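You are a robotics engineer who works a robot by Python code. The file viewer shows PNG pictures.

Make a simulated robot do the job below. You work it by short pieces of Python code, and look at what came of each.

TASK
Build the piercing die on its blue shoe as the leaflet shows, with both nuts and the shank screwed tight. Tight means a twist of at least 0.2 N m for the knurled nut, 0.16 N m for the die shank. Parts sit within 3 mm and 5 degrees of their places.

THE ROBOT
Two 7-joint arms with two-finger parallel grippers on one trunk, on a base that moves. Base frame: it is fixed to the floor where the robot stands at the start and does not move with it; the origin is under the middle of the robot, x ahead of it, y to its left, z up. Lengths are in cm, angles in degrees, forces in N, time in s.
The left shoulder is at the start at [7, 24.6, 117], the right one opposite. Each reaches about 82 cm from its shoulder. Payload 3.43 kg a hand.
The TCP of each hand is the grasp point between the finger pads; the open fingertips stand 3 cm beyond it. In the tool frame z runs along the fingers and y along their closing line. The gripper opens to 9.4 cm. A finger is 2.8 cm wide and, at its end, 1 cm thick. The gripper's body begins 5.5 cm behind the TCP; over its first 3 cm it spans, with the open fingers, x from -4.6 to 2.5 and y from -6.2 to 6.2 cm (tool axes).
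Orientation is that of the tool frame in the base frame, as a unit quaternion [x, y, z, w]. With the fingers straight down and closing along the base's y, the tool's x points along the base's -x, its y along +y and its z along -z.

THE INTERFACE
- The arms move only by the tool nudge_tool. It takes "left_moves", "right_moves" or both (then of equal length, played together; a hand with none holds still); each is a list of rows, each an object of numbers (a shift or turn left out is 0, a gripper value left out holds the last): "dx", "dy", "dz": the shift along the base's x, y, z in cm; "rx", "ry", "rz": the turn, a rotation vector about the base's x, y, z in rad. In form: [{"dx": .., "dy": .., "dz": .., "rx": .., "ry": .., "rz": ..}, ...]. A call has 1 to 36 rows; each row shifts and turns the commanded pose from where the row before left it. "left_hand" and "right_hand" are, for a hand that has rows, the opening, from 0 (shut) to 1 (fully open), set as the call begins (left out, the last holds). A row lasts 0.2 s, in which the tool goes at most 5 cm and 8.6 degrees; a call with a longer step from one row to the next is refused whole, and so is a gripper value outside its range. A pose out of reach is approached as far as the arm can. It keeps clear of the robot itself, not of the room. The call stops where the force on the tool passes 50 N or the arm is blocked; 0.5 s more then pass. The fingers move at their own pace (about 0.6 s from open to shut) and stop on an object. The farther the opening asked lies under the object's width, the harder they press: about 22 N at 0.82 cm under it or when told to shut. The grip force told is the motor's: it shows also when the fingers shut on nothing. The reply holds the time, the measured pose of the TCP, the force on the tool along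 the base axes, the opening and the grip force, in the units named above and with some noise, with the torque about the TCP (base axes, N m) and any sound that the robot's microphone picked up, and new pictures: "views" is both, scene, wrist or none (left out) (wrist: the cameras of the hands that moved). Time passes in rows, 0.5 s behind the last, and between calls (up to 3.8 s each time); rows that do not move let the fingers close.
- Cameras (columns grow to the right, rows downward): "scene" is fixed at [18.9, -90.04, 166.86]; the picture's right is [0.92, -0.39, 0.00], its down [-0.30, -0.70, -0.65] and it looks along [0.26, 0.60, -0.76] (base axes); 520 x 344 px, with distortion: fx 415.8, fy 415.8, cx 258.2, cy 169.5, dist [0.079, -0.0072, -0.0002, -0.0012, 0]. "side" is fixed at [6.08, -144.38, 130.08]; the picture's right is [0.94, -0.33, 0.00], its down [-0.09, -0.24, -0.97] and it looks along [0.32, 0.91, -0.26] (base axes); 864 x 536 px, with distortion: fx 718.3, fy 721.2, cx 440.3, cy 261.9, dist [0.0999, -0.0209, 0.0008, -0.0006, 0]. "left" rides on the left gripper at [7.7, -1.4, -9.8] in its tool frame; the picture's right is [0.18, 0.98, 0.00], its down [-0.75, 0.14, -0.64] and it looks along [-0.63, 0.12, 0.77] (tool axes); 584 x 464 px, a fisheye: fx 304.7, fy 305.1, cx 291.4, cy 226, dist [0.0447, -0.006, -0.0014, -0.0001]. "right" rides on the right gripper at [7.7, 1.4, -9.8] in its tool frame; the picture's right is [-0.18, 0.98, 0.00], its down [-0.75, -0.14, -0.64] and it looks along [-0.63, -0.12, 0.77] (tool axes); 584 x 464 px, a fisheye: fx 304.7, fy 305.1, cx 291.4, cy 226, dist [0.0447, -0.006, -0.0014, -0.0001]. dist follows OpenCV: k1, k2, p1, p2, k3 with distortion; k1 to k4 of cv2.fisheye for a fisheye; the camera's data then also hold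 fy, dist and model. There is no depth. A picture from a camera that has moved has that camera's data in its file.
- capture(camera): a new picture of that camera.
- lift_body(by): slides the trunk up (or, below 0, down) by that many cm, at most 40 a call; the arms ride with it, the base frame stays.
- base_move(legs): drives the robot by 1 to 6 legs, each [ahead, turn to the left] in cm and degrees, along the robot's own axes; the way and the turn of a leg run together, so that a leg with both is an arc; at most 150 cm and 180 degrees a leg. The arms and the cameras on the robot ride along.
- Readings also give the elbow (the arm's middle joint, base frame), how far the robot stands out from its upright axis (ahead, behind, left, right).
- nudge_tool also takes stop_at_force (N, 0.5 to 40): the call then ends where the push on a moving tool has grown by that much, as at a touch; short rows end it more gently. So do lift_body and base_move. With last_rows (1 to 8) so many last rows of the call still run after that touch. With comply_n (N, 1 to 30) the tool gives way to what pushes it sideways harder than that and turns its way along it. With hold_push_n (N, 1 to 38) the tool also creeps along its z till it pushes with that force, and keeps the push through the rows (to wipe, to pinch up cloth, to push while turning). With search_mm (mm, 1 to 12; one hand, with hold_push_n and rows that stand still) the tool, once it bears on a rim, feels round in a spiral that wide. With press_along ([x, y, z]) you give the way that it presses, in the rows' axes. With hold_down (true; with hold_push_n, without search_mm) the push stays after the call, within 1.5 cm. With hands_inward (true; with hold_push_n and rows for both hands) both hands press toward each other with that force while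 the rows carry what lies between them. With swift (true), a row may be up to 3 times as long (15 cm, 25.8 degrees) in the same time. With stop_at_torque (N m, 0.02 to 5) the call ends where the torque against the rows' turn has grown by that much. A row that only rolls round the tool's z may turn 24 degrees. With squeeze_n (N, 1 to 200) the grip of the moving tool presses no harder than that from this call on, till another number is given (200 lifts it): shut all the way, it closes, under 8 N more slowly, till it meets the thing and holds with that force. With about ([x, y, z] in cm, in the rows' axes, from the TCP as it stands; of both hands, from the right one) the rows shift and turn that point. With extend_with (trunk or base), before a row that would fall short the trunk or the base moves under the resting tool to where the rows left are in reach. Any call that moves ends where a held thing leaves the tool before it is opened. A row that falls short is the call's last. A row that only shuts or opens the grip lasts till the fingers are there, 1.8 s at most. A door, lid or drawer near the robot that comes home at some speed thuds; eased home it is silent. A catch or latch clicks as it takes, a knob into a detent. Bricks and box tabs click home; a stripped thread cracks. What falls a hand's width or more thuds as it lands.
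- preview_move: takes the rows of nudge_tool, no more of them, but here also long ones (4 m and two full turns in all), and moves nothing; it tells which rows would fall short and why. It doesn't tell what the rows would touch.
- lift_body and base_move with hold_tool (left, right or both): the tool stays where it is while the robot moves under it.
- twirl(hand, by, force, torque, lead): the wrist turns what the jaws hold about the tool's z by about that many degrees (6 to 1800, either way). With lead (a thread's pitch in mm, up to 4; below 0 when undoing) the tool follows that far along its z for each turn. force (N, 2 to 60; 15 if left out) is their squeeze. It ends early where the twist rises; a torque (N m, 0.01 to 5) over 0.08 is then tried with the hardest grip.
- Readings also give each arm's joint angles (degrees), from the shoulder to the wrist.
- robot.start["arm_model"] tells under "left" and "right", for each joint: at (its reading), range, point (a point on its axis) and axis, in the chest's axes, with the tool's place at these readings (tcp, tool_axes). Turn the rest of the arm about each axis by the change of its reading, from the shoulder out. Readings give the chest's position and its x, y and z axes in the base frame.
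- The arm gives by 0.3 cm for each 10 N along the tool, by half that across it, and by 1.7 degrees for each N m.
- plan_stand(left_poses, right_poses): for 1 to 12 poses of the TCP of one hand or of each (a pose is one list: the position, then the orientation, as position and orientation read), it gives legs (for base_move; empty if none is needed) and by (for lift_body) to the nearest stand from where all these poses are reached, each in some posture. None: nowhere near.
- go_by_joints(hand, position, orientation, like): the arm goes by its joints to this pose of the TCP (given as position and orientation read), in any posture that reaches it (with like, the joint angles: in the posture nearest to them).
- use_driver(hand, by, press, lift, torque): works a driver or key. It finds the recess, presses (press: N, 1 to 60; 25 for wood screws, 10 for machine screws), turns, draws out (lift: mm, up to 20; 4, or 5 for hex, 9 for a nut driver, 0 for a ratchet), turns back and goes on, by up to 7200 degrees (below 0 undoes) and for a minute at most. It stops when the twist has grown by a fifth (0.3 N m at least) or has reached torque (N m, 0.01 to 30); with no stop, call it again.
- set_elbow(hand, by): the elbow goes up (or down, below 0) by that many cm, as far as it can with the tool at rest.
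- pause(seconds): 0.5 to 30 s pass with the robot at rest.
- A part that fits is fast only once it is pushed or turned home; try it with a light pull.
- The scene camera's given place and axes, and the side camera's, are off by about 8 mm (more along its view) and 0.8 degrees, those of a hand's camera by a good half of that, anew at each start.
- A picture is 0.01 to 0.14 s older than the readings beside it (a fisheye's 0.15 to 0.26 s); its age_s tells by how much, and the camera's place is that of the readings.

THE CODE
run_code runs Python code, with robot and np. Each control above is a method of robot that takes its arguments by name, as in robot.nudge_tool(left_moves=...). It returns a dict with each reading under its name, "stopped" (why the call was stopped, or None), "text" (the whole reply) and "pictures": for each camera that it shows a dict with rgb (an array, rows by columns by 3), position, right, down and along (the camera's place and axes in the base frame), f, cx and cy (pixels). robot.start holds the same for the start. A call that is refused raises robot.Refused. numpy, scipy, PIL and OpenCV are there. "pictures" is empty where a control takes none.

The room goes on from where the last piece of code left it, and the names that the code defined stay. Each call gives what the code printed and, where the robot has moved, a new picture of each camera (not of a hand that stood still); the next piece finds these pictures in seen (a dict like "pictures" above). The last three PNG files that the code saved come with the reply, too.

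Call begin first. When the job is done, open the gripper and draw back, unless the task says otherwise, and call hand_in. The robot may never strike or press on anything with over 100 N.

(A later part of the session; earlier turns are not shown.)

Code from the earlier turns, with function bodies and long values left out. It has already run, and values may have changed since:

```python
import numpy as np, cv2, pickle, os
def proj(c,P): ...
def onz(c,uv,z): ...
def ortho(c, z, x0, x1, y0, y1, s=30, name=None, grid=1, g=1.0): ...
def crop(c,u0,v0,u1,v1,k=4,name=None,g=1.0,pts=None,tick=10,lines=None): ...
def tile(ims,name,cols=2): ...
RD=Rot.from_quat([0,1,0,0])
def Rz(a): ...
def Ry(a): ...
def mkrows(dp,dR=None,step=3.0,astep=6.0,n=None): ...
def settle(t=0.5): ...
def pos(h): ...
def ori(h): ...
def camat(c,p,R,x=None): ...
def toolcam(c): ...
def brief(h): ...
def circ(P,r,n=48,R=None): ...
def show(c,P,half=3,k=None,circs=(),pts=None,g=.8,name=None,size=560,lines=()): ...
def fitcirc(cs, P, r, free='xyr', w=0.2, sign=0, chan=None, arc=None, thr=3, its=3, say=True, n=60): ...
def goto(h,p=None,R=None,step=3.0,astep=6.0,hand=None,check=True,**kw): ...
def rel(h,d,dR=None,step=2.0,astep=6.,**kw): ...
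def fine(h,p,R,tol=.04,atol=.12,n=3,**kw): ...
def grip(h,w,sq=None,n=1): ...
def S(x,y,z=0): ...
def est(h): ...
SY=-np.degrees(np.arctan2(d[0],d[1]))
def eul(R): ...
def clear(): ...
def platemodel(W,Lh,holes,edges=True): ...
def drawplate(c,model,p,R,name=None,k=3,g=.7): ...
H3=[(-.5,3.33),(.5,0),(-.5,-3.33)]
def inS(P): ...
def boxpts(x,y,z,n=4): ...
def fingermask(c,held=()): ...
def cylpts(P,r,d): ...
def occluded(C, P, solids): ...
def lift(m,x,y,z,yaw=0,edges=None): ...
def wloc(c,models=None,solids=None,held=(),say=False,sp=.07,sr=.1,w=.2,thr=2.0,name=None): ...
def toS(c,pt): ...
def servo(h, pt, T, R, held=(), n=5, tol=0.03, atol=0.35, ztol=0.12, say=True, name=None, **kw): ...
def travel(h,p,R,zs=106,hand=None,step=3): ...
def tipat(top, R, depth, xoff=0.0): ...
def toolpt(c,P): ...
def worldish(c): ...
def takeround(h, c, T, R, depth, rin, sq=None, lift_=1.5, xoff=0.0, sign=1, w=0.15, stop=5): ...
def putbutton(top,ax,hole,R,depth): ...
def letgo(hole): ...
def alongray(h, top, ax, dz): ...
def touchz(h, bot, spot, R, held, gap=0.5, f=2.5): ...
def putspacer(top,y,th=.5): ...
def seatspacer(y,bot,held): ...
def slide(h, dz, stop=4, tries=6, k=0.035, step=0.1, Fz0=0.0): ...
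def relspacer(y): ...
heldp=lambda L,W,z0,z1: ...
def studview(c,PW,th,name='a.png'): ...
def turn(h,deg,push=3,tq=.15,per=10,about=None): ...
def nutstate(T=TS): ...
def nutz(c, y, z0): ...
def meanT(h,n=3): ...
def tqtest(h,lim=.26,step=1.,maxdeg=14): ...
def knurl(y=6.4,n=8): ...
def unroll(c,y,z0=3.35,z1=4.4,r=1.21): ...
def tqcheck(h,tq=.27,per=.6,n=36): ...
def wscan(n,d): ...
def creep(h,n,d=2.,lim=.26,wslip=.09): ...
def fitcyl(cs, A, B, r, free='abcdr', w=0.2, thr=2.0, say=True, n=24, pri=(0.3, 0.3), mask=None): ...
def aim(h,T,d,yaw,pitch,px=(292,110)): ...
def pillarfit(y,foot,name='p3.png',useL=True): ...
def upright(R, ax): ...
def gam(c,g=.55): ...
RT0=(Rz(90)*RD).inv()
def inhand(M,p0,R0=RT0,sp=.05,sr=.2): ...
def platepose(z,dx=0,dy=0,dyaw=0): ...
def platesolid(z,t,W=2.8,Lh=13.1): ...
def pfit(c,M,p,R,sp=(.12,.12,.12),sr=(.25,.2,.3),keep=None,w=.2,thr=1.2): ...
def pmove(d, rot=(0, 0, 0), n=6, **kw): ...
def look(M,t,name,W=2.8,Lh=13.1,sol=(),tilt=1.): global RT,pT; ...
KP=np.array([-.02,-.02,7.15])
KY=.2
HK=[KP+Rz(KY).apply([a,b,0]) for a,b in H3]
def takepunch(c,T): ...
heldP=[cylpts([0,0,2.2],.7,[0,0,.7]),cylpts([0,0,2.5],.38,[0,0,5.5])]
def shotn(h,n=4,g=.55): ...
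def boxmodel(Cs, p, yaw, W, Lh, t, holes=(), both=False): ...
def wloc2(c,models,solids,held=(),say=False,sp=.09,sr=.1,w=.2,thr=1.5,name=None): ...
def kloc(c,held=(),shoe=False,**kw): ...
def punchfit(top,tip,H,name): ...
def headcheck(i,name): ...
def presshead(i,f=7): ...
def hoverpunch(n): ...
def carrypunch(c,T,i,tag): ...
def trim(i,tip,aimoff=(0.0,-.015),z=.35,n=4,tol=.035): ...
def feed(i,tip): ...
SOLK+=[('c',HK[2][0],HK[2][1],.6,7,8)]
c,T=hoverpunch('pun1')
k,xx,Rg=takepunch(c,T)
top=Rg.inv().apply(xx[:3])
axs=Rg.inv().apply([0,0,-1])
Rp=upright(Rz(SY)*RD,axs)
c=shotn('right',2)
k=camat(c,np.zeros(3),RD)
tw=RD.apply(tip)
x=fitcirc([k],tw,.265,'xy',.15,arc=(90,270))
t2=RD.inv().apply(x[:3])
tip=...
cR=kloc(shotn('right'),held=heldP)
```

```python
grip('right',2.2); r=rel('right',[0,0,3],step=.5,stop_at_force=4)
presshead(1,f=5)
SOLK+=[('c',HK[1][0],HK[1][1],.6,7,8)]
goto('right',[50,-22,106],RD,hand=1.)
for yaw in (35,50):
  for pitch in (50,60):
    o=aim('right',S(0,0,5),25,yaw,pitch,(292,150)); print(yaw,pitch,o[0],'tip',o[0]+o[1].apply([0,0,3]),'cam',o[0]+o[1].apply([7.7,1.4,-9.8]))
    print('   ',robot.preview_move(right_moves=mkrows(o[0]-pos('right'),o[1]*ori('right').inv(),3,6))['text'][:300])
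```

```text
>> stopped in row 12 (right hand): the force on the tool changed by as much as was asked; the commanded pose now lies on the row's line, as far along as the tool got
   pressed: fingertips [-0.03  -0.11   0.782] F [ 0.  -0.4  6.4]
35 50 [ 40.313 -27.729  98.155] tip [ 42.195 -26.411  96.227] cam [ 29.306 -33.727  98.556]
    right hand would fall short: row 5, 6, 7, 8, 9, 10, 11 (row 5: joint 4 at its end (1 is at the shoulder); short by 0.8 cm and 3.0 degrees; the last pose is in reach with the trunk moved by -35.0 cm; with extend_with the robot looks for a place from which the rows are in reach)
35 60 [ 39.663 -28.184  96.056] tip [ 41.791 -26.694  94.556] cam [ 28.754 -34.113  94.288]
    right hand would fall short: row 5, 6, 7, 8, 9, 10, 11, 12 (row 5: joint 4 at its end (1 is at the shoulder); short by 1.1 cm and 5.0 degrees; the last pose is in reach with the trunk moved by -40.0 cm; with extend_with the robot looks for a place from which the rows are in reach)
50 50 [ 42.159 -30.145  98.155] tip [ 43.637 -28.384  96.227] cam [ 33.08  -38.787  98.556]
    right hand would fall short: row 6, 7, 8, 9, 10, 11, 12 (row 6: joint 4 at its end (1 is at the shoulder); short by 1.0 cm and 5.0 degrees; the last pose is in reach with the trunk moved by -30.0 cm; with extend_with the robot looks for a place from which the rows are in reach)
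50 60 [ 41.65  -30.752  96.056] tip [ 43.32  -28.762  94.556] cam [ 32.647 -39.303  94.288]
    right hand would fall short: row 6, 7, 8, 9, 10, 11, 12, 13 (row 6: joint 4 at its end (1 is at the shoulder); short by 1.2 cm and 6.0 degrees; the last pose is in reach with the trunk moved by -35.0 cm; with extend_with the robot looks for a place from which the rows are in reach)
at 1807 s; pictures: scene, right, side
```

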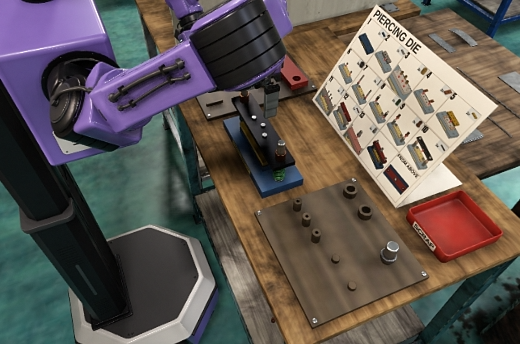

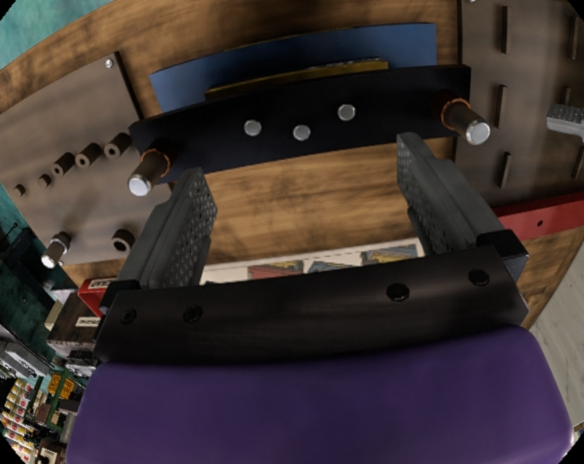

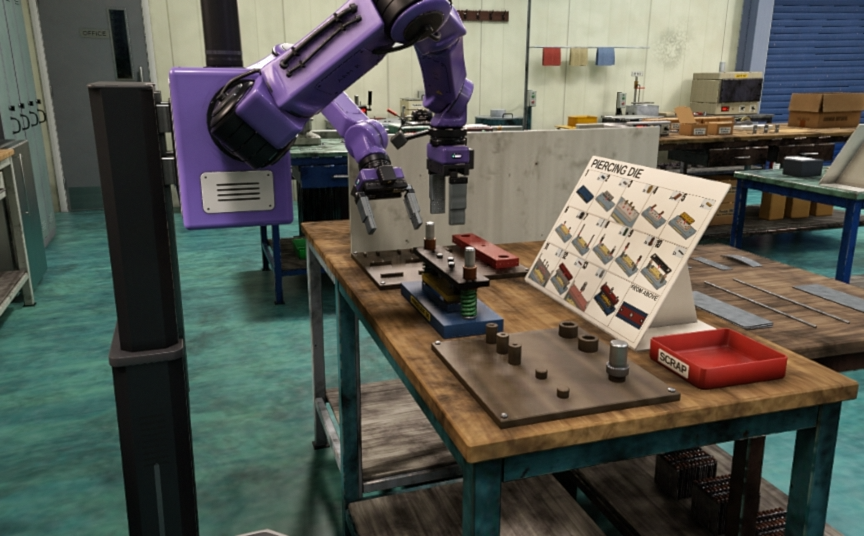

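```python
goto('right',[51,-36,109],RD); goto('right',[51,-46,109],Rz(45)*RD); brief('right')
goto('left',[50,0,105],Rz(270)*Ry(-35)*RD)
o=aim('left',S(0,0,5),25,232,52,(292,160)); print(o[0],'tip',o[0]+o[1].apply([0,0,3]),'cam',o[0]+o[1].apply([7.7,-1.4,-9.8]),'wrist',o[0]+o[1].apply([0,0,-18]))
goto('left',o[0]+[2,3,6],o[1]); print(clear()); r=goto('left',o[0],o[1],step=1.2,stop_at_force=4); brief('left')
cL=kloc(shotn('left',4),say=True)
cs=[(S(*H)+[0,0,.8],.58) for H in HK]+[(S(H[0],H[1],3.19),.33) for H in HK]
show(cL,S(0,0,5),7.5,size=1100,g=.9,circs=cs).rotate(180).save('n16.png')
```

```text
right p [ 51.026 -45.987 108.986] e [-0.23  0.13 45.2 ] F [ 0.8 -0.4 -0.5] T [0.0, -0.01, -0.02] w 9.42 g 0.0 J [149.4, 79.0, 38.5, 118.1, -41.6, -112.5, 26.4] elb z 126.36 ch 121.07
[ 57.171 -12.2    97.157] tip [ 55.715 -14.062  95.31 ] cam [63.741 -1.517 97.123] wrist [ 65.903  -1.022 108.239]
13.2
   >> stopped in row 6 (left hand): the force on the tool changed by as much as was asked; the commanded pose now lies on the row's line, as far along as the tool got
left p [ 57.688 -11.526  98.667] e [   0.1   -51.84 -127.92] F [ 1.2 -0.3 -1.3] T [0.0, -0.04, -0.03] w 9.38 g 0.0 J [91.9, 20.8, 68.7, 72.2, 130.1, 82.2, 57.9] elb z 120.87 ch 121.06
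   wloc2 n 98 holes 0 mad px 0.19 corr [ 0.051 -0.072  0.027  0.007 -0.001  0.009] bias [ 0. -0.] sd [0.064 0.051 0.032]
at 1817 s; pictures: scene, right, left, side, n16.png
```

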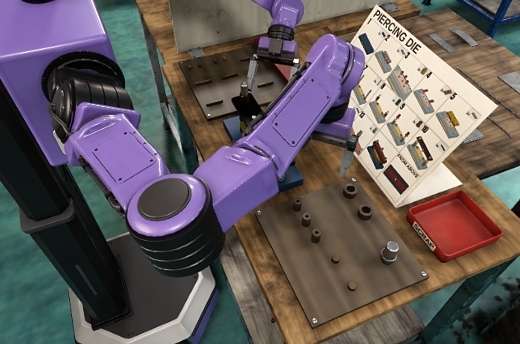

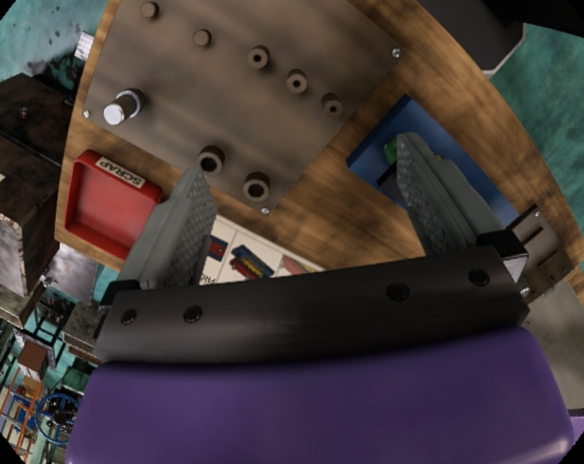

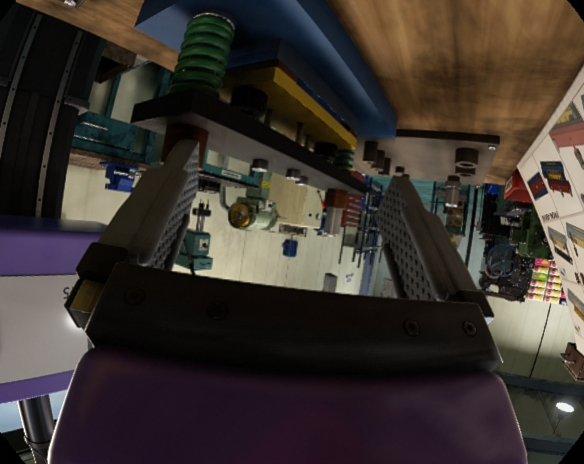

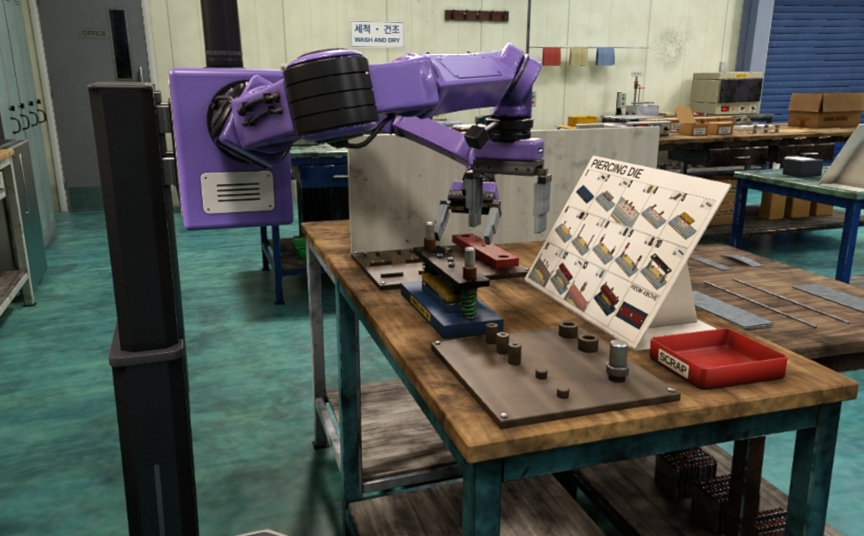

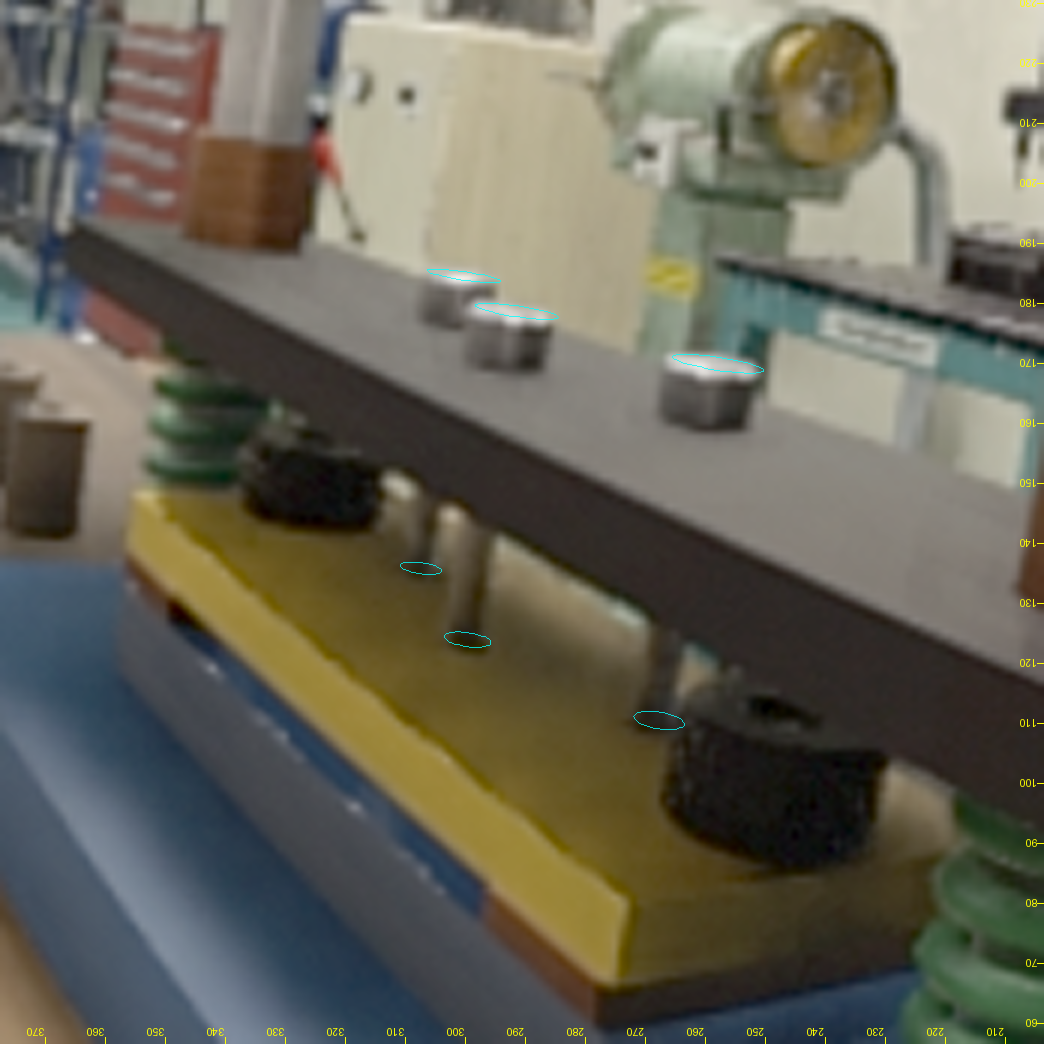

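```python
r=rel('left',[1.5,1,1.5],step=.5); r=rel('left',[1,3,6],step=1.5); brief('left')
goto('left',[64,4,106],Rz(250)*Ry(-15)*RD,hand=7.2/9.4); 
RV=[]
for p in ([68,14,101],[70.6,9.5,99],[70.6,3,99]):
    goto('left',p,Rz(270)*RD); RV.append(shotn('left',2,.8)); print(clear())
brief('left')
for P,r_ in [((70.8,-1.5),1.2),((70.6,9.5),.5)]:
    x=fitcirc(RV,[P[0],P[1],89.3],r_,'xyzr',.35,sign=1,its=4)
tile([ortho(c,x[2],65,76,-7,25,s=24,g=1) for c in RV],'r1.png',1)
```

```text
left p [ 60.179  -7.552 106.073] e [   0.18  -51.8  -127.85] F [ 0.3 -0.3  0. ] T [0.01, 0.02, -0.01] w 9.4 g 0.0 J [99.2, 24.5, 69.5, 70.3, 128.7, 93.8, 54.7] elb z 124.63 ch 121.07
16.5
17.4
19.7
left p [70.66   2.967 99.159] e [ -0.05   0.09 -90.08] F [0.3 0.5 0.4] T [0.02, 0.01, 0.02] w 7.21 g 0.0 J [109.0, 14.3, 49.6, 64.0, 100.7, 81.9, 102.7] elb z 128.45 ch 121.07
   circle [70.849 -1.552 89.155  1.22 ] n 177 mad 0.020
   circle [70.574  9.426 89.184  0.526] n 180 mad 0.012
at 1827 s; pictures: scene, left, side, r1.png
```

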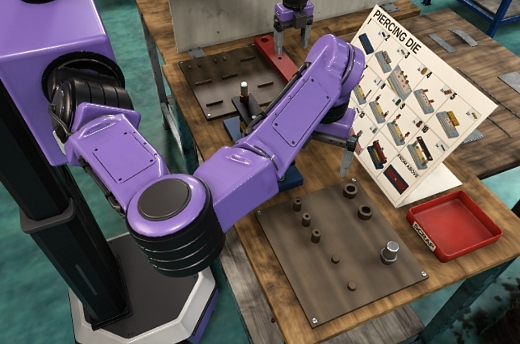

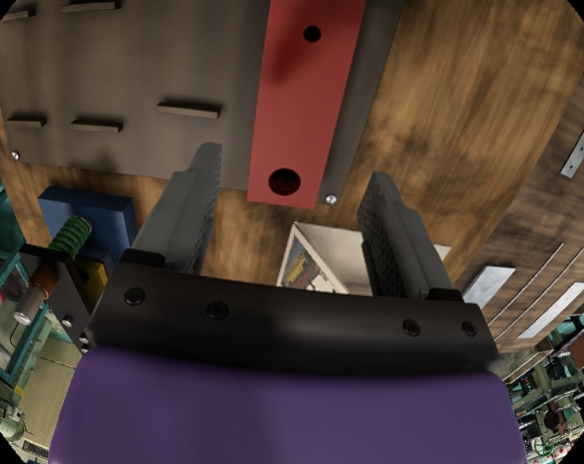

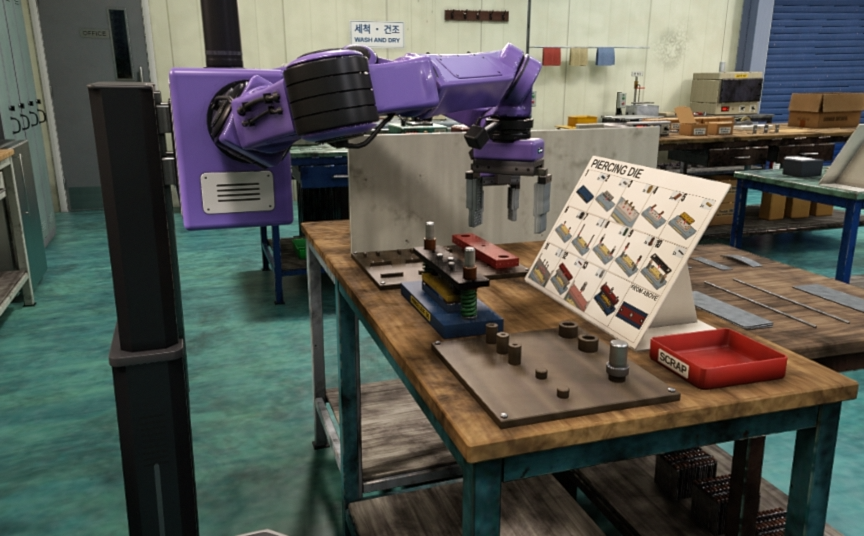

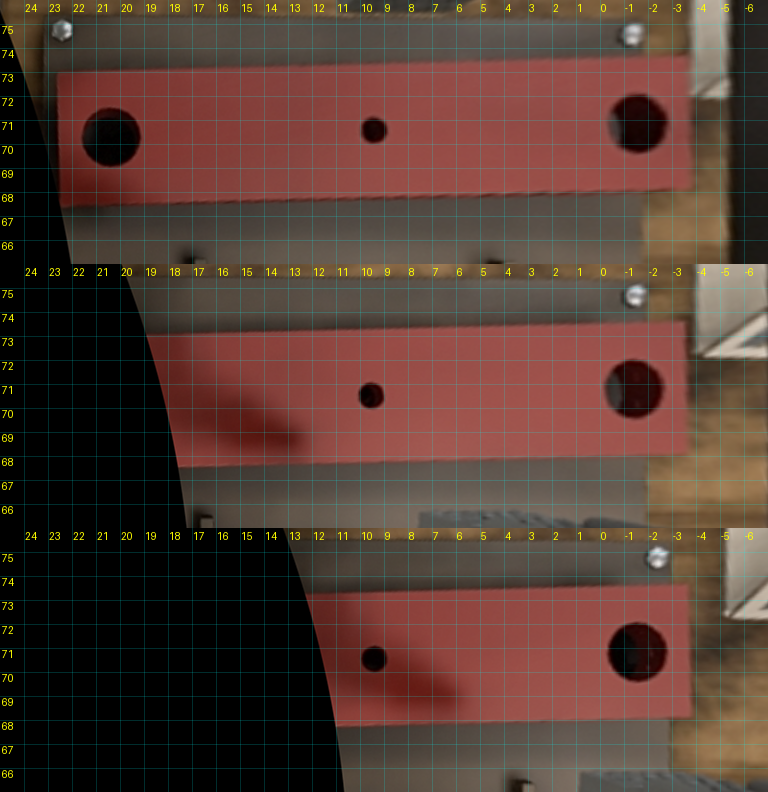

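```python
MR=platemodel(2.8,13.1,[(0,11,1.22),(0,-11,1.22),(0,0,.52)])
pr_=np.array([70.57,9.45,89.22]); Rr=Rz(181.4)
for c in RV:
    p_,R_,sd=pfit(c,MR,pr_,Rr,sp=(.15,.15,.15),sr=(.1,.1,.4)); print(p_,R_.as_euler('xyz',degrees=True),sd)
Rg0=Rz(271.4)*RD
fine('left',[70.57,9.45,94],Rg0); c=shotn('left',2,.8)
p_,R_,sd=pfit(c,MR,pr_,Rr,sp=(.15,.15,.05),sr=(.1,.1,.4)); print(p_,R_.as_euler('xyz',degrees=True),c['p'],eul(c['R']))
tgt=np.array([p_[0],p_[1],90.3])
r=rel('left',tgt-c['p'],Rz(R_.as_euler('xyz',degrees=True)[2]+90)*RD*c['R'].inv(),step=.4,stop_at_force=5); assert not r['stopped']
c=shotn('left',2,.8); p_,R_,sd=pfit(c,MR,pr_,Rr,sp=(.15,.15,.05),sr=(.1,.1,.4)); print(p_,R_.as_euler('xyz',degrees=True),c['p'],eul(c['R']))
grip('left',0,200); brief('left'); settle(); pg,Rg=est('left'); print(pg,eul(Rg))
def inhand(M,p0,R0,sp=(.1,.05,.1),sr=(.3,1.5,.3)):
    c=toolcam(shotn('left',2,.8)); p,R,sd=pfit(c,M,p0,R0,sp=sp,sr=sr); print('   in hand',p,R.as_euler('xyz',degrees=True).round(2)); return p,R,c
pT,RT,c=inhand(MR,[0,0,pg[2]-89.22],RT0,sr=(.3,.2,.3))
rel('left',[0,0,1.0],step=.1); brief('left')
inhand(MR,pT,RT)
rel('left',[0,0,1.0],step=.2); settle(1); brief('left')
p_,R_,c=inhand(MR,pT,RT)
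drawplate(c,MR,p_,R_,'r2.png',3,1.);
```

```text
[70.593  9.394 89.137] [  -0.011   -0.012 -178.51 ] [0.008 0.014 0.03  0.088 0.1   0.041]
[70.543  9.507 89.091] [  -0.001   -0.001 -178.562] [0.007 0.031 0.05  0.092 0.1   0.046]
[70.57   9.418 89.141] [   0.013   -0.003 -178.52 ] [0.008 0.016 0.042 0.097 0.1   0.067]
[70.568  9.484 89.202] [   0.013   -0.006 -178.435] [70.62   9.457 94.046] [  0.39  -0.2  -88.11]
[70.606  9.441 89.195] [  -0.008   -0.007 -178.373] [70.511  9.377 90.345] [ -0.16  -0.03 -88.64]
left p [70.528  9.348 90.372] e [ -0.17   0.04 -88.7 ] F [-0.2  1.   1.9] T [0.02, 0.18, 0.02] w 5.6 g 21.5 J [100.8, 20.0, 46.3, 63.6, 100.4, 71.7, 102.7] elb z 124.35 ch 121.22
[70.485  9.348 90.295] [ -0.25   0.01 -88.7 ]
   in hand [ 0.065 -0.002  1.179] [-179.88    0.03  -90.16]
left p [70.437  9.369 91.399] e [ -0.18   0.08 -88.71] F [ 0.4  0.  -6.6] T [-0.03, 0.01, -0.02] w 5.6 g 22.0 J [102.2, 20.5, 46.3, 64.8, 100.2, 72.5, 102.8] elb z 124.9 ch 121.28
   in hand [0.055 0.003 1.195] [-179.68    0.03  -90.1 ]
left p [70.435  9.329 92.341] e [ -0.31   0.05 -88.76] F [ 0.4  0.2 -7.6] T [-0.02, -0.03, -0.01] w 5.6 g 21.6 J [103.3, 20.8, 46.4, 65.5, 100.2, 73.5, 102.5] elb z 125.38 ch 121.28
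   in hand [0.051 0.001 1.204] [-179.75    0.06  -90.08]
at 1842 s; pictures: scene, left, side, r2.png
```

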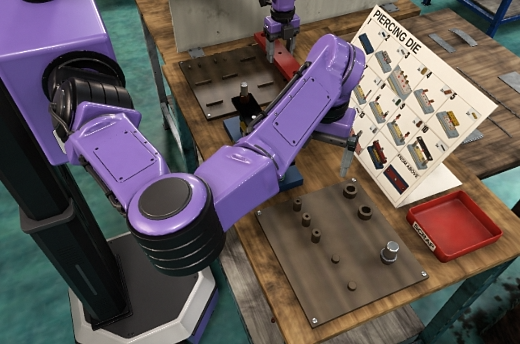

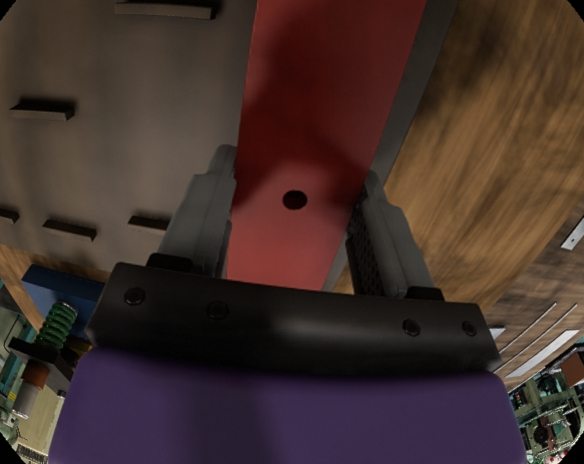

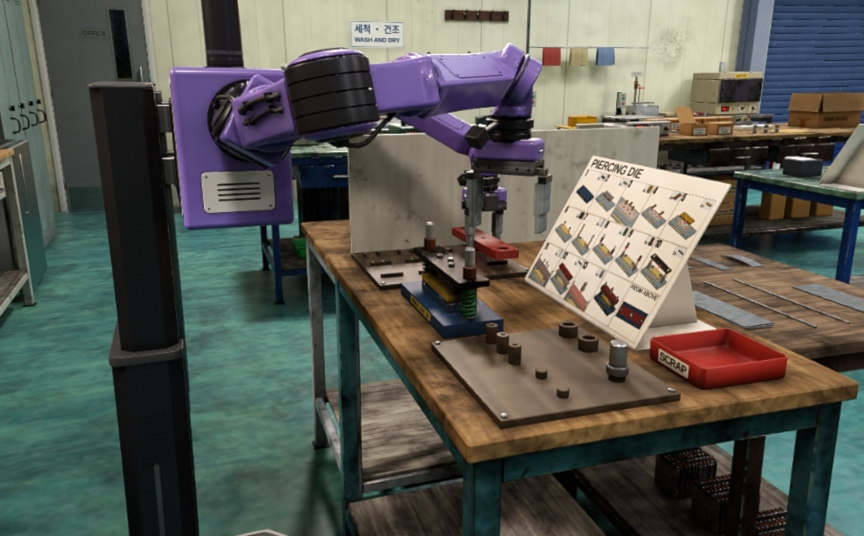

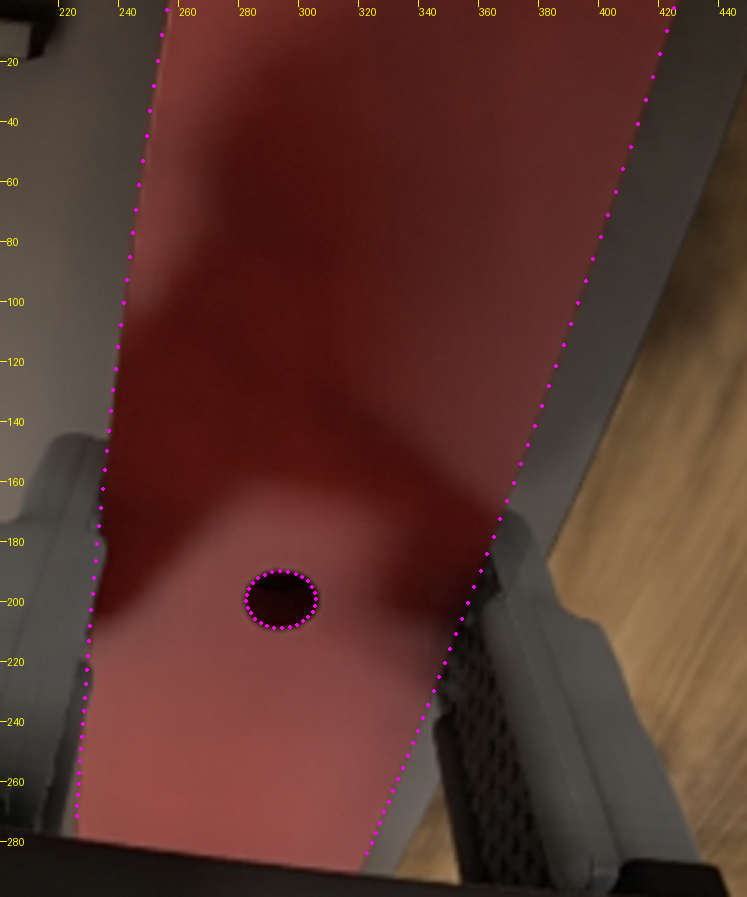

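```python
pT,RT=p_,R_
goto('left',[66,10,100],None,step=1.5); goto('left',[60,6,107],None,step=1.5)
goto('left',[56,0,108],Rz(180)*RD,step=1.5,astep=5); goto('left',[53,-8,110],Rz(90)*RD,step=1.5,astep=5); brief('left')
goto('left',[51,-17,119],Rz(90)*RD,step=1.5); brief('left')
goto('right',[51,-46,107],Rz(90)*Ry(-20)*RD)
goto('right',[51,-42,105],Rz(90)*Ry(-72)*RD); brief('right')
cR=shotn('right',3,.6); pl,Rl_=est('left'); pw=pl+Rl_.apply(pT)
show(cR,pw-[0,0,2],9,size=1000,g=1.).rotate(180).save('r3.png')
```

```text
left p [ 53.09   -7.994 109.993] e [ 0.13 -0.08 90.25] F [-0.5  1.2 -6.7] T [0.04, -0.01, 0.0] w 5.6 g 21.9 J [126.3, 18.9, 64.6, 101.2, 96.8, 88.0, -46.0] elb z 137.03 ch 121.08
left p [ 51.131 -17.019 119.018] e [ 0.06  0.24 89.78] F [-0.6 -0.9 -7.2] T [-0.01, 0.01, 0.02] w 5.6 g 22.2 J [132.1, 3.9, 72.3, 84.4, 102.8, 100.0, -50.2] elb z 140.02 ch 121.06
right p [ 51.019 -41.927 105.024] e [  0.   -72.17  90.01] F [ 0.3  0.  -0.1] T [-0.03, -0.03, 0.02] w 9.42 g 0.1 J [140.0, 90.5, 24.1, 101.0, 8.0, -89.0, -75.6] elb z 120.11 ch 120.98
at 1863 s; pictures: scene, right, left, side, r3.png
```

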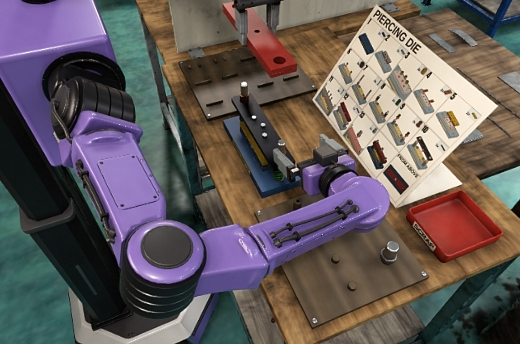

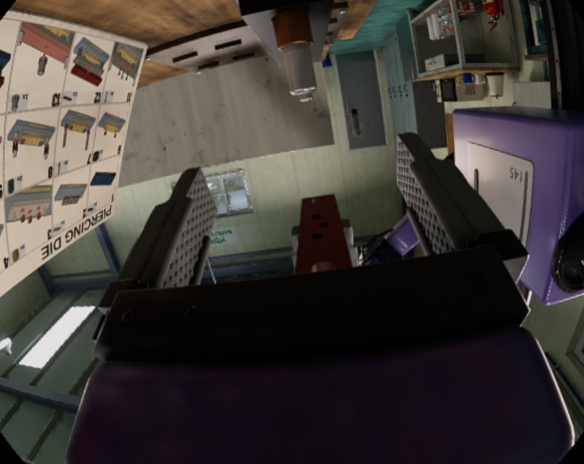

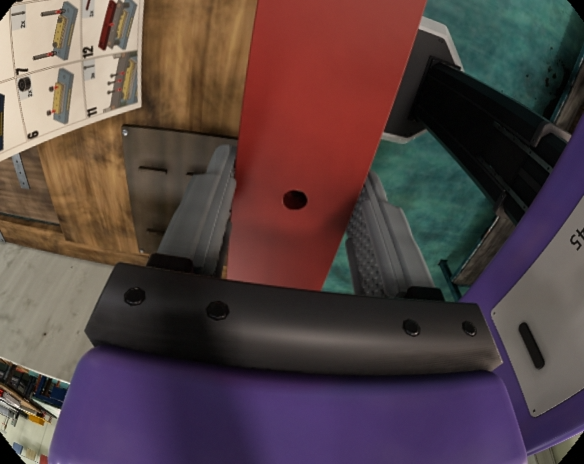

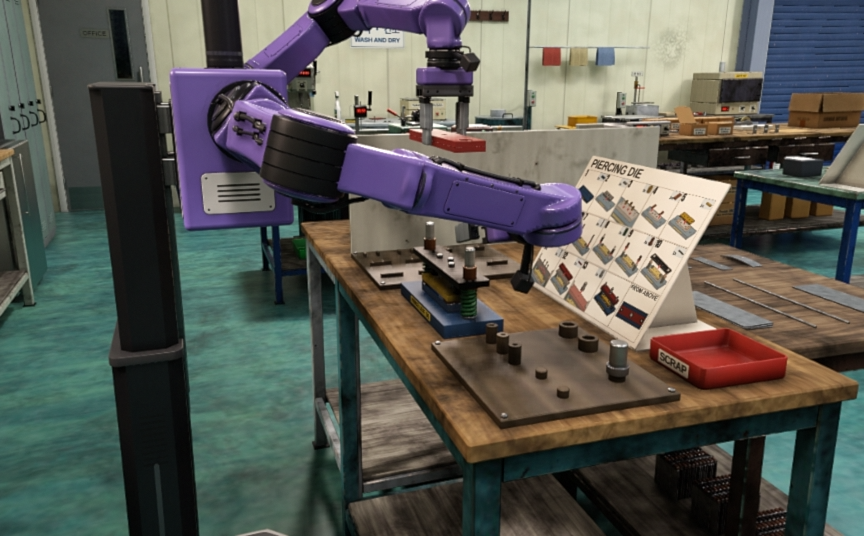

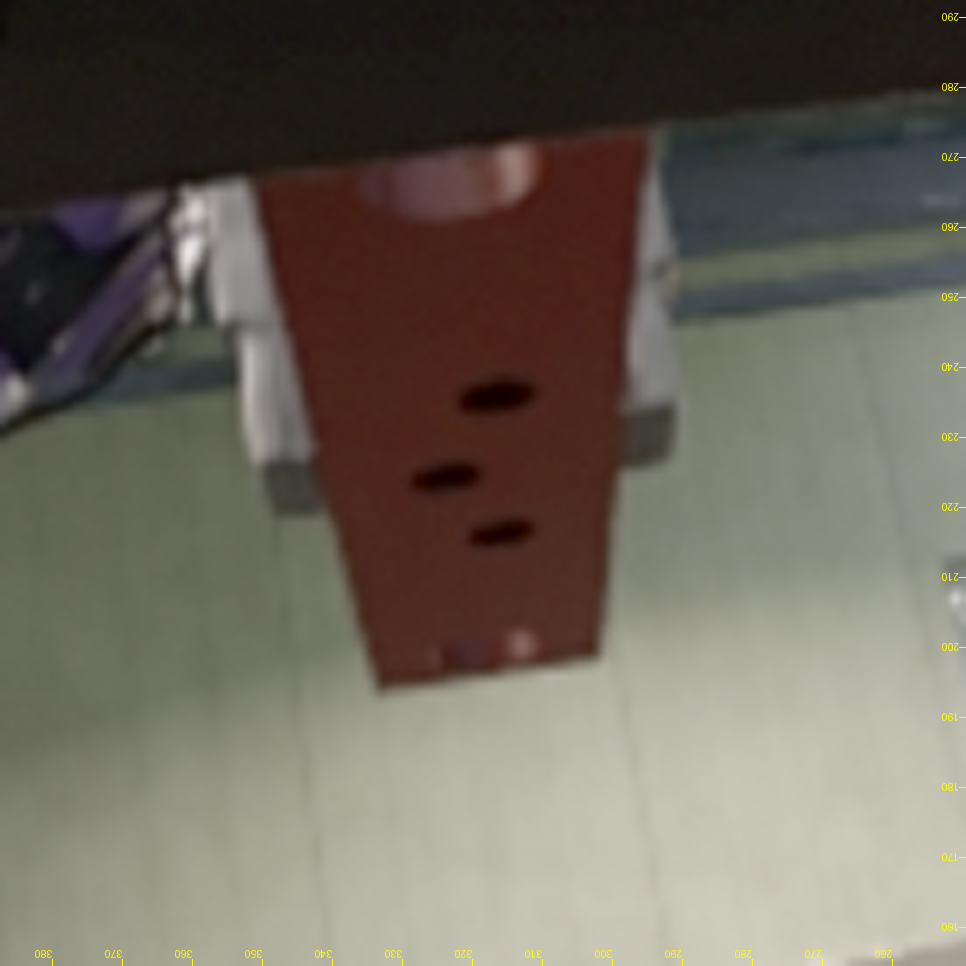

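```python
zb=pw[2]-2.0
for u,v in [(316.5,235.7),(323.7,224.2),(315.8,216.3)]:
    print(onz(cR,np.array([[u,v]]),zb)-pw)
print([inS(S(*H))[:2] for H in HK])
rows=mkrows(np.array([50.4,-21.9,106])-pos('left'),None,3,6)
print(robot.preview_move(left_moves=mkrows([2,10,-10],Rz(90),3,6)+mkrows([-2.7,-15,-3],Rz(90),3,6)+mkrows([0,0,-8],None,3))['text'])
```

```text
[[ 0.471 -3.523 -2.   ]]
[[-0.522 -0.209 -2.   ]]
[[ 0.461  3.133 -2.   ]]
[array([-0.532,  3.308]), array([ 0.48 , -0.018]), array([-0.508, -3.352])]
every row is in reach
at 1863 s; pictures: scene, side
```

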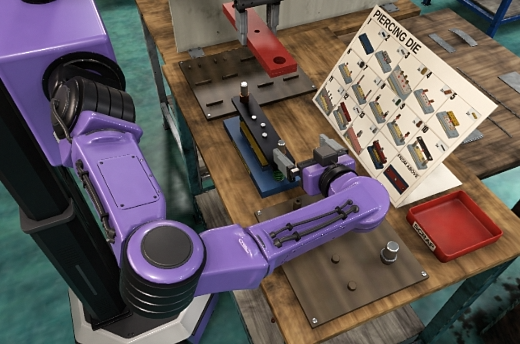

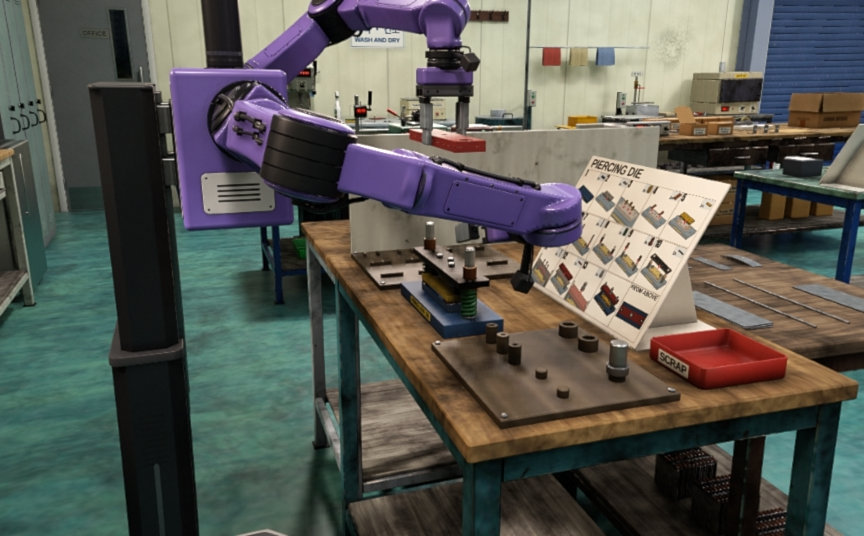

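```python
goto('left',[53,-8,116],Rz(180)*RD,step=1.5,astep=5); goto('left',[53,-10,117],Rz(270)*RD,step=1.5,astep=5)
goto('left',[51,-17,118],None,step=1.5); brief('left')
cR=shotn('right',3,.6); pl,Rl_=est('left'); pw=pl+Rl_.apply(pT)
show(cR,pw-[0,0,2],8,size=700,g=1.,circs=[(pw+[a,b-.15,-2],.7) for a,b in H3]).rotate(180).save('r4.png')
goto('right',[51.6,-43,107],Rz(90)*Ry(-36)*RD); brief('right')
pT,RT,c=inhand(MR,pT,RT)
RT=RT*Rz(180)   # the plate's own frame now parallel to the shoe's
p,R=platepose(15.6); print(p,eul(R))
goto('left',[p[0],p[1],108],R,step=1.5); fine('left',p,R,step=.5,stop_at_force=5); brief('left')
goto('right',[51.6,-41,106.5],Rz(90)*Ry(-36)*RD)
SOLID=[('b',0,0,2.8,7.7,0,3.2),('c',0,11,1.45,0,5.9),('c',0,-11,1.45,0,5.9),('b',0,0,2.8,13.1,5.85,7.15)]+SOLK
def look(M,t,name,W=2.8,Lh=13.1,tilt=1.):
    cR=shotn('right',3,.7); pl,Rl_=est('left'); pw=pl+Rl_.apply(pT); Rw=Rl_*RT; z=inS(pw)[2]; Cs=inS(cR['position'])
    ms=[boxmodel(Cs,[0,0,0],0,5.5,13.5,0,both=True),boxmodel(Cs,KP,KY,2.8,13.1,1.22)]
    cR=wloc2(cR,ms,SOLID+platesolid(z,t,W,Lh),say=True)
    pr=lambda s,p,R:print(s,inS(p),(R.as_euler('xyz',degrees=True)-[0,0,SY]).round(2),'near',inS(p+R.apply([0,-11,0])),'far',inS(p+R.apply([0,11,0])))
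    pr('   kin  ',pw,Rw)
    occ=[('c',0,-11,.85,z-.6,12.6),('c',0,11,.8,z,12.6),('b',W+.6,0,.55,1.4,z,z+8),('b',-W-.6,0,.55,1.4,z,z+8),('b',0,-1,6.2,3.6,z+6.5,z+12)]
    p2,R2,sd=pfit(cR,M,pw,Rw,keep=lambda P,g:~occluded(Cs,P+[0,0,z],occ)&((g!=-2)|(P[:,1]<0)),sr=(tilt,.2,.3),sp=(.12,.08,.1))
    pr('   seen ',p2,R2)
    zr=(z+.5,12.15) if z<11.6 else (9.5,11.5) if z>14 else None
    if zr:
        o=[fitcyl([cR],S(0,y,zr[0]),S(0,y,zr[1]),.89,'acr',n=14,pri=(.2,.2),say=False) for y in ((-11,11) if z<11.6 else (-11,))]
        print('   pillars x',[round(float(inS(a)[0]+inS(b)[0])/2,3) for a,b,_ in o])
    uv=proj(cR,np.r_[p2+R2.apply(M[0]),circ(S(0,-11,12.3),.88,24),circ(S(0,11,12.3),.88,24),circ(S(0,-11,9.2),1.18,24)])
    u0,v0=proj(cR,S(0,11,z+.5)[None])[0]
    tile([crop(cR,uv[:,0].min()-15,uv[:,1].min()-35,uv[:,0].max()+15,uv[:,1].max()+10,5,None,1.,uv,20).rotate(180),crop(cR,u0-30,v0-25,u0+30,v0+20,12,None,1.).rotate(180)],name,2)
    return cR,p2,R2
cR,p2,R2=look(MR,2.0,'r5.png')
```

```text
left p [ 50.984 -16.933 117.988] e [  0.02   0.05 -90.06] F [ 0.4  0.2 -6.9] T [-0.01, 0.04, 0.03] w 5.6 g 21.9 J [142.2, -0.7, 60.4, 85.7, 120.3, 90.0, 126.9] elb z 143.16 ch 121.04
right p [ 51.618 -43.062 107.124] e [ -0.09 -36.02  89.82] F [-0.9 -0.3  0. ] T [-0.02, 0.01, 0.02] w 9.42 g 0.0 J [146.4, 89.6, 35.8, 110.6, -26.5, -94.8, -42.9] elb z 121.24 ch 121.04
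   in hand [0.051 0.006 1.203] [-179.74    0.02  -90.  ]
[ 50.402 -21.98  104.377] [  0.02   0.26 -90.39]
left p [ 50.485 -21.908 104.43 ] e [  0.44   0.39 -90.06] F [ 0.4  0.4 -6.4] T [-0.02, 0.02, -0.01] w 5.6 g 22.3 J [128.7, -12.1, 57.0, 84.1, 117.6, 73.3, 141.1] elb z 137.17 ch 121.04
   wloc2 n 301 holes 0 mad px 0.12 corr [-0.022 -0.016 -0.    -0.027  0.032  0.027] bias [ 0.    -0.002] sd [0.029 0.055 0.049]
   kin   [ 0.074  0.076 15.58 ] [ 0.07 -0.39  0.36] near [  0.144 -10.924  15.566] far [ 0.004 11.076 15.594]
   seen  [ 0.067  0.087 15.58 ] [ 0.47 -0.39  0.38] near [  0.14  -10.913  15.489] far [-0.005 11.086 15.671]
   pillars x [-0.022]
at 1884 s; pictures: scene, right, left, side, r4.png, r5.png
```

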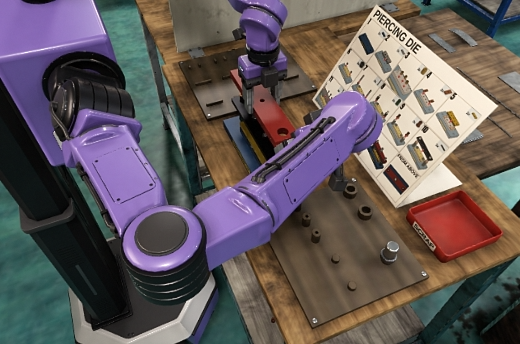

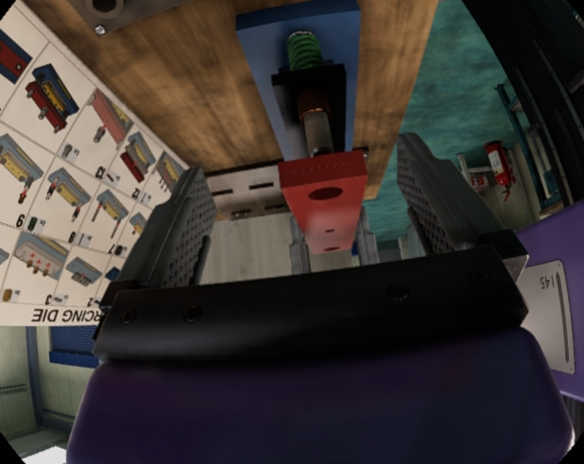

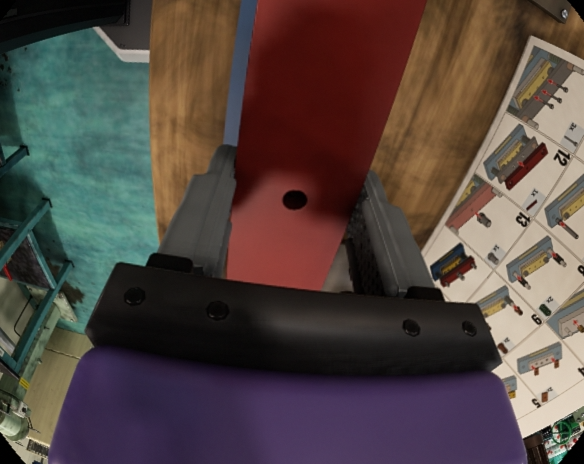

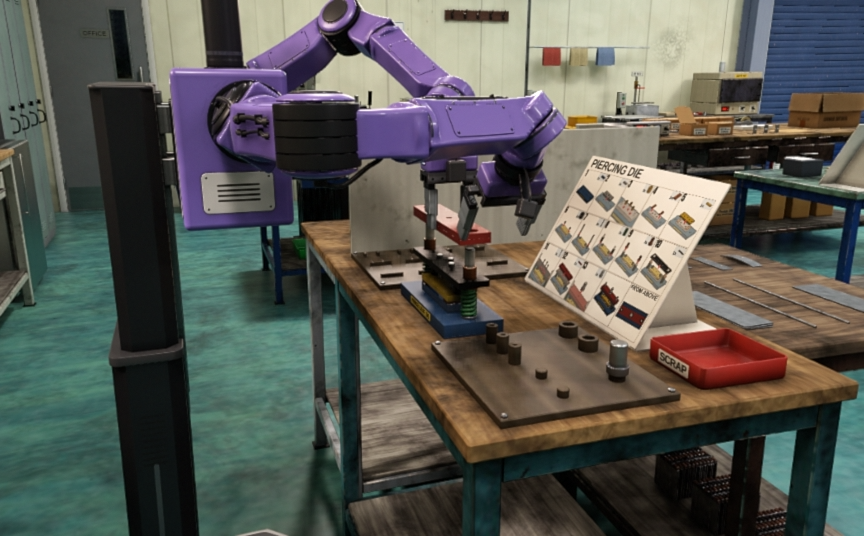

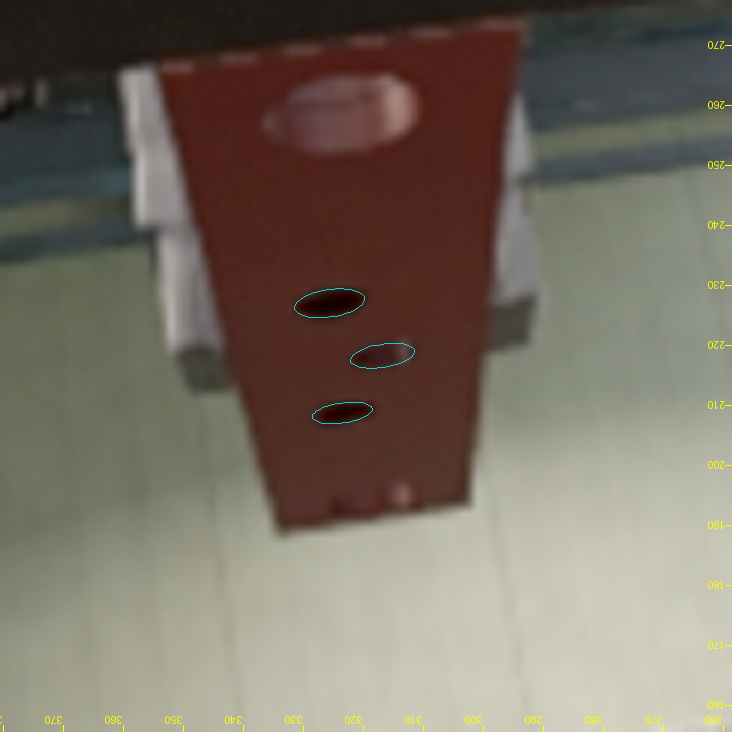

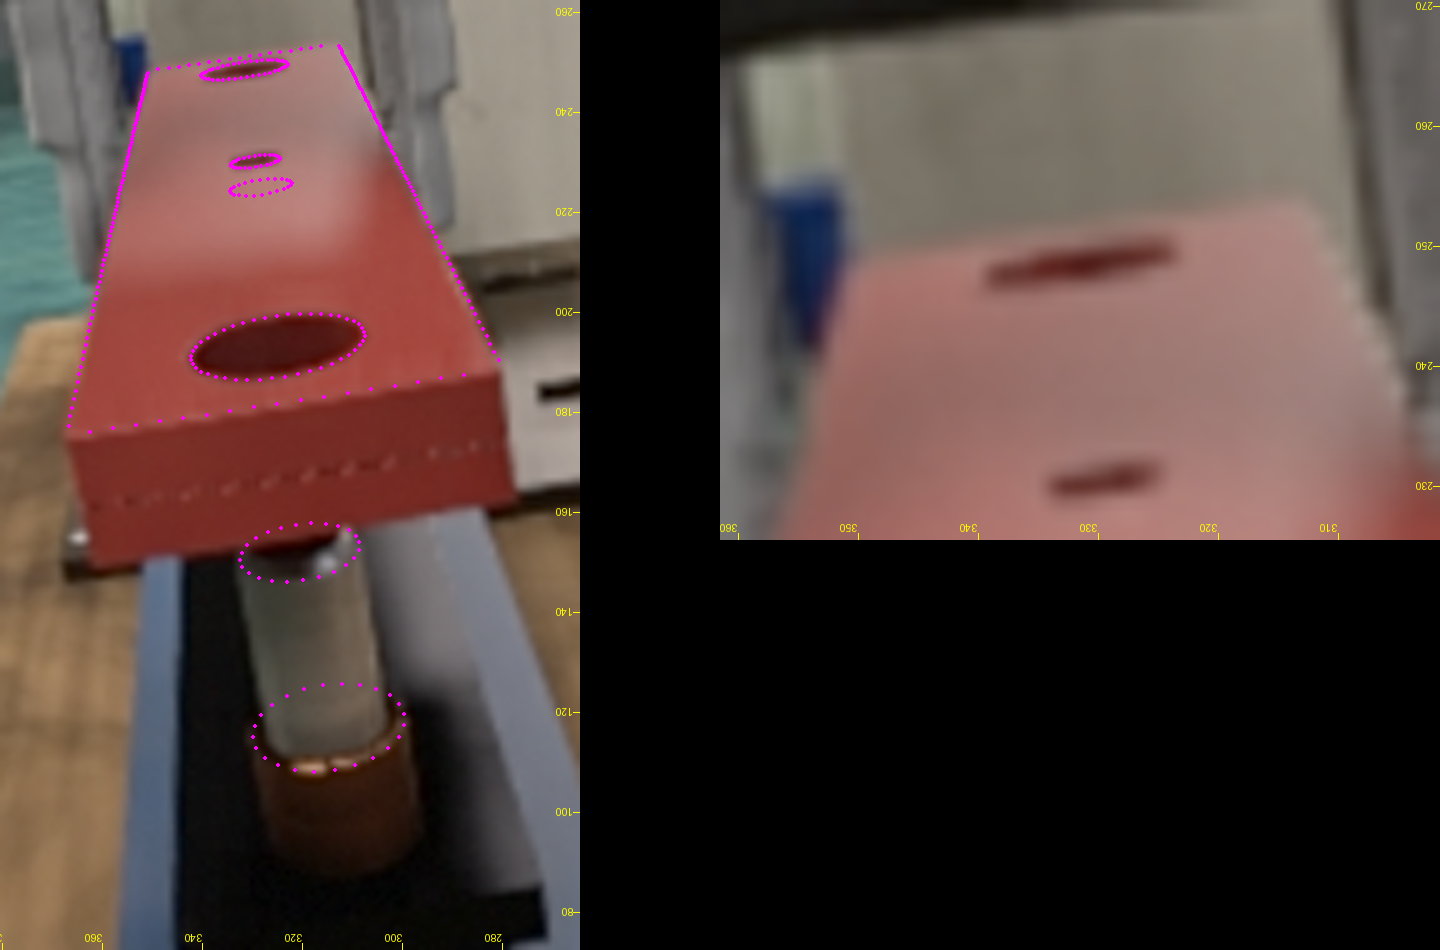

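```python
pmove([-.085,-.1,0],(-.3,.4,-.15),n=2)
r=rel('left',[0,0,-2.0],step=.1,stop_at_force=3); brief('left'); assert not r['stopped']
r=rel('left',[0,0,-2.0],step=.15,stop_at_force=3); brief('left')
goto('right',[51.6,-40,105.5],Rz(90)*Ry(-36)*RD)
cR,p2,R2=look(MR,2.0,'r6.png')
```

```text
left p [ 50.361 -21.964 102.413] e [  0.21  -0.03 -90.01] F [-0.2 -0.5 -5.8] T [-0.01, -0.03, -0.01] w 5.6 g 22.2 J [126.5, -12.6, 56.1, 84.5, 117.0, 70.6, 142.9] elb z 136.27 ch 121.04
left p [ 50.349 -22.024 100.547] e [  0.31  -0.04 -90.08] F [ 0.5  0.1 -7.2] T [0.0, 0.03, 0.0] w 5.6 g 22.1 J [125.1, -13.7, 54.7, 84.4, 117.1, 68.2, 144.0] elb z 135.2 ch 120.88
   wloc2 n 176 holes 0 mad px 0.09 corr [ 0.044  0.004  0.027 -0.007  0.     0.005] bias [ 0.    -0.001] sd [0.032 0.055 0.047]
   kin   [-0.036 -0.01  11.623] [-0.3  -0.19  0.31] near [  0.024 -11.01   11.679] far [-0.095 10.99  11.566]
   seen  [-0.003  0.017 11.651] [ 0.01 -0.19  0.35] near [  0.063 -10.983  11.648] far [-0.07  11.017 11.653]
at 1893 s; pictures: scene, right, left, side, r6.png
```

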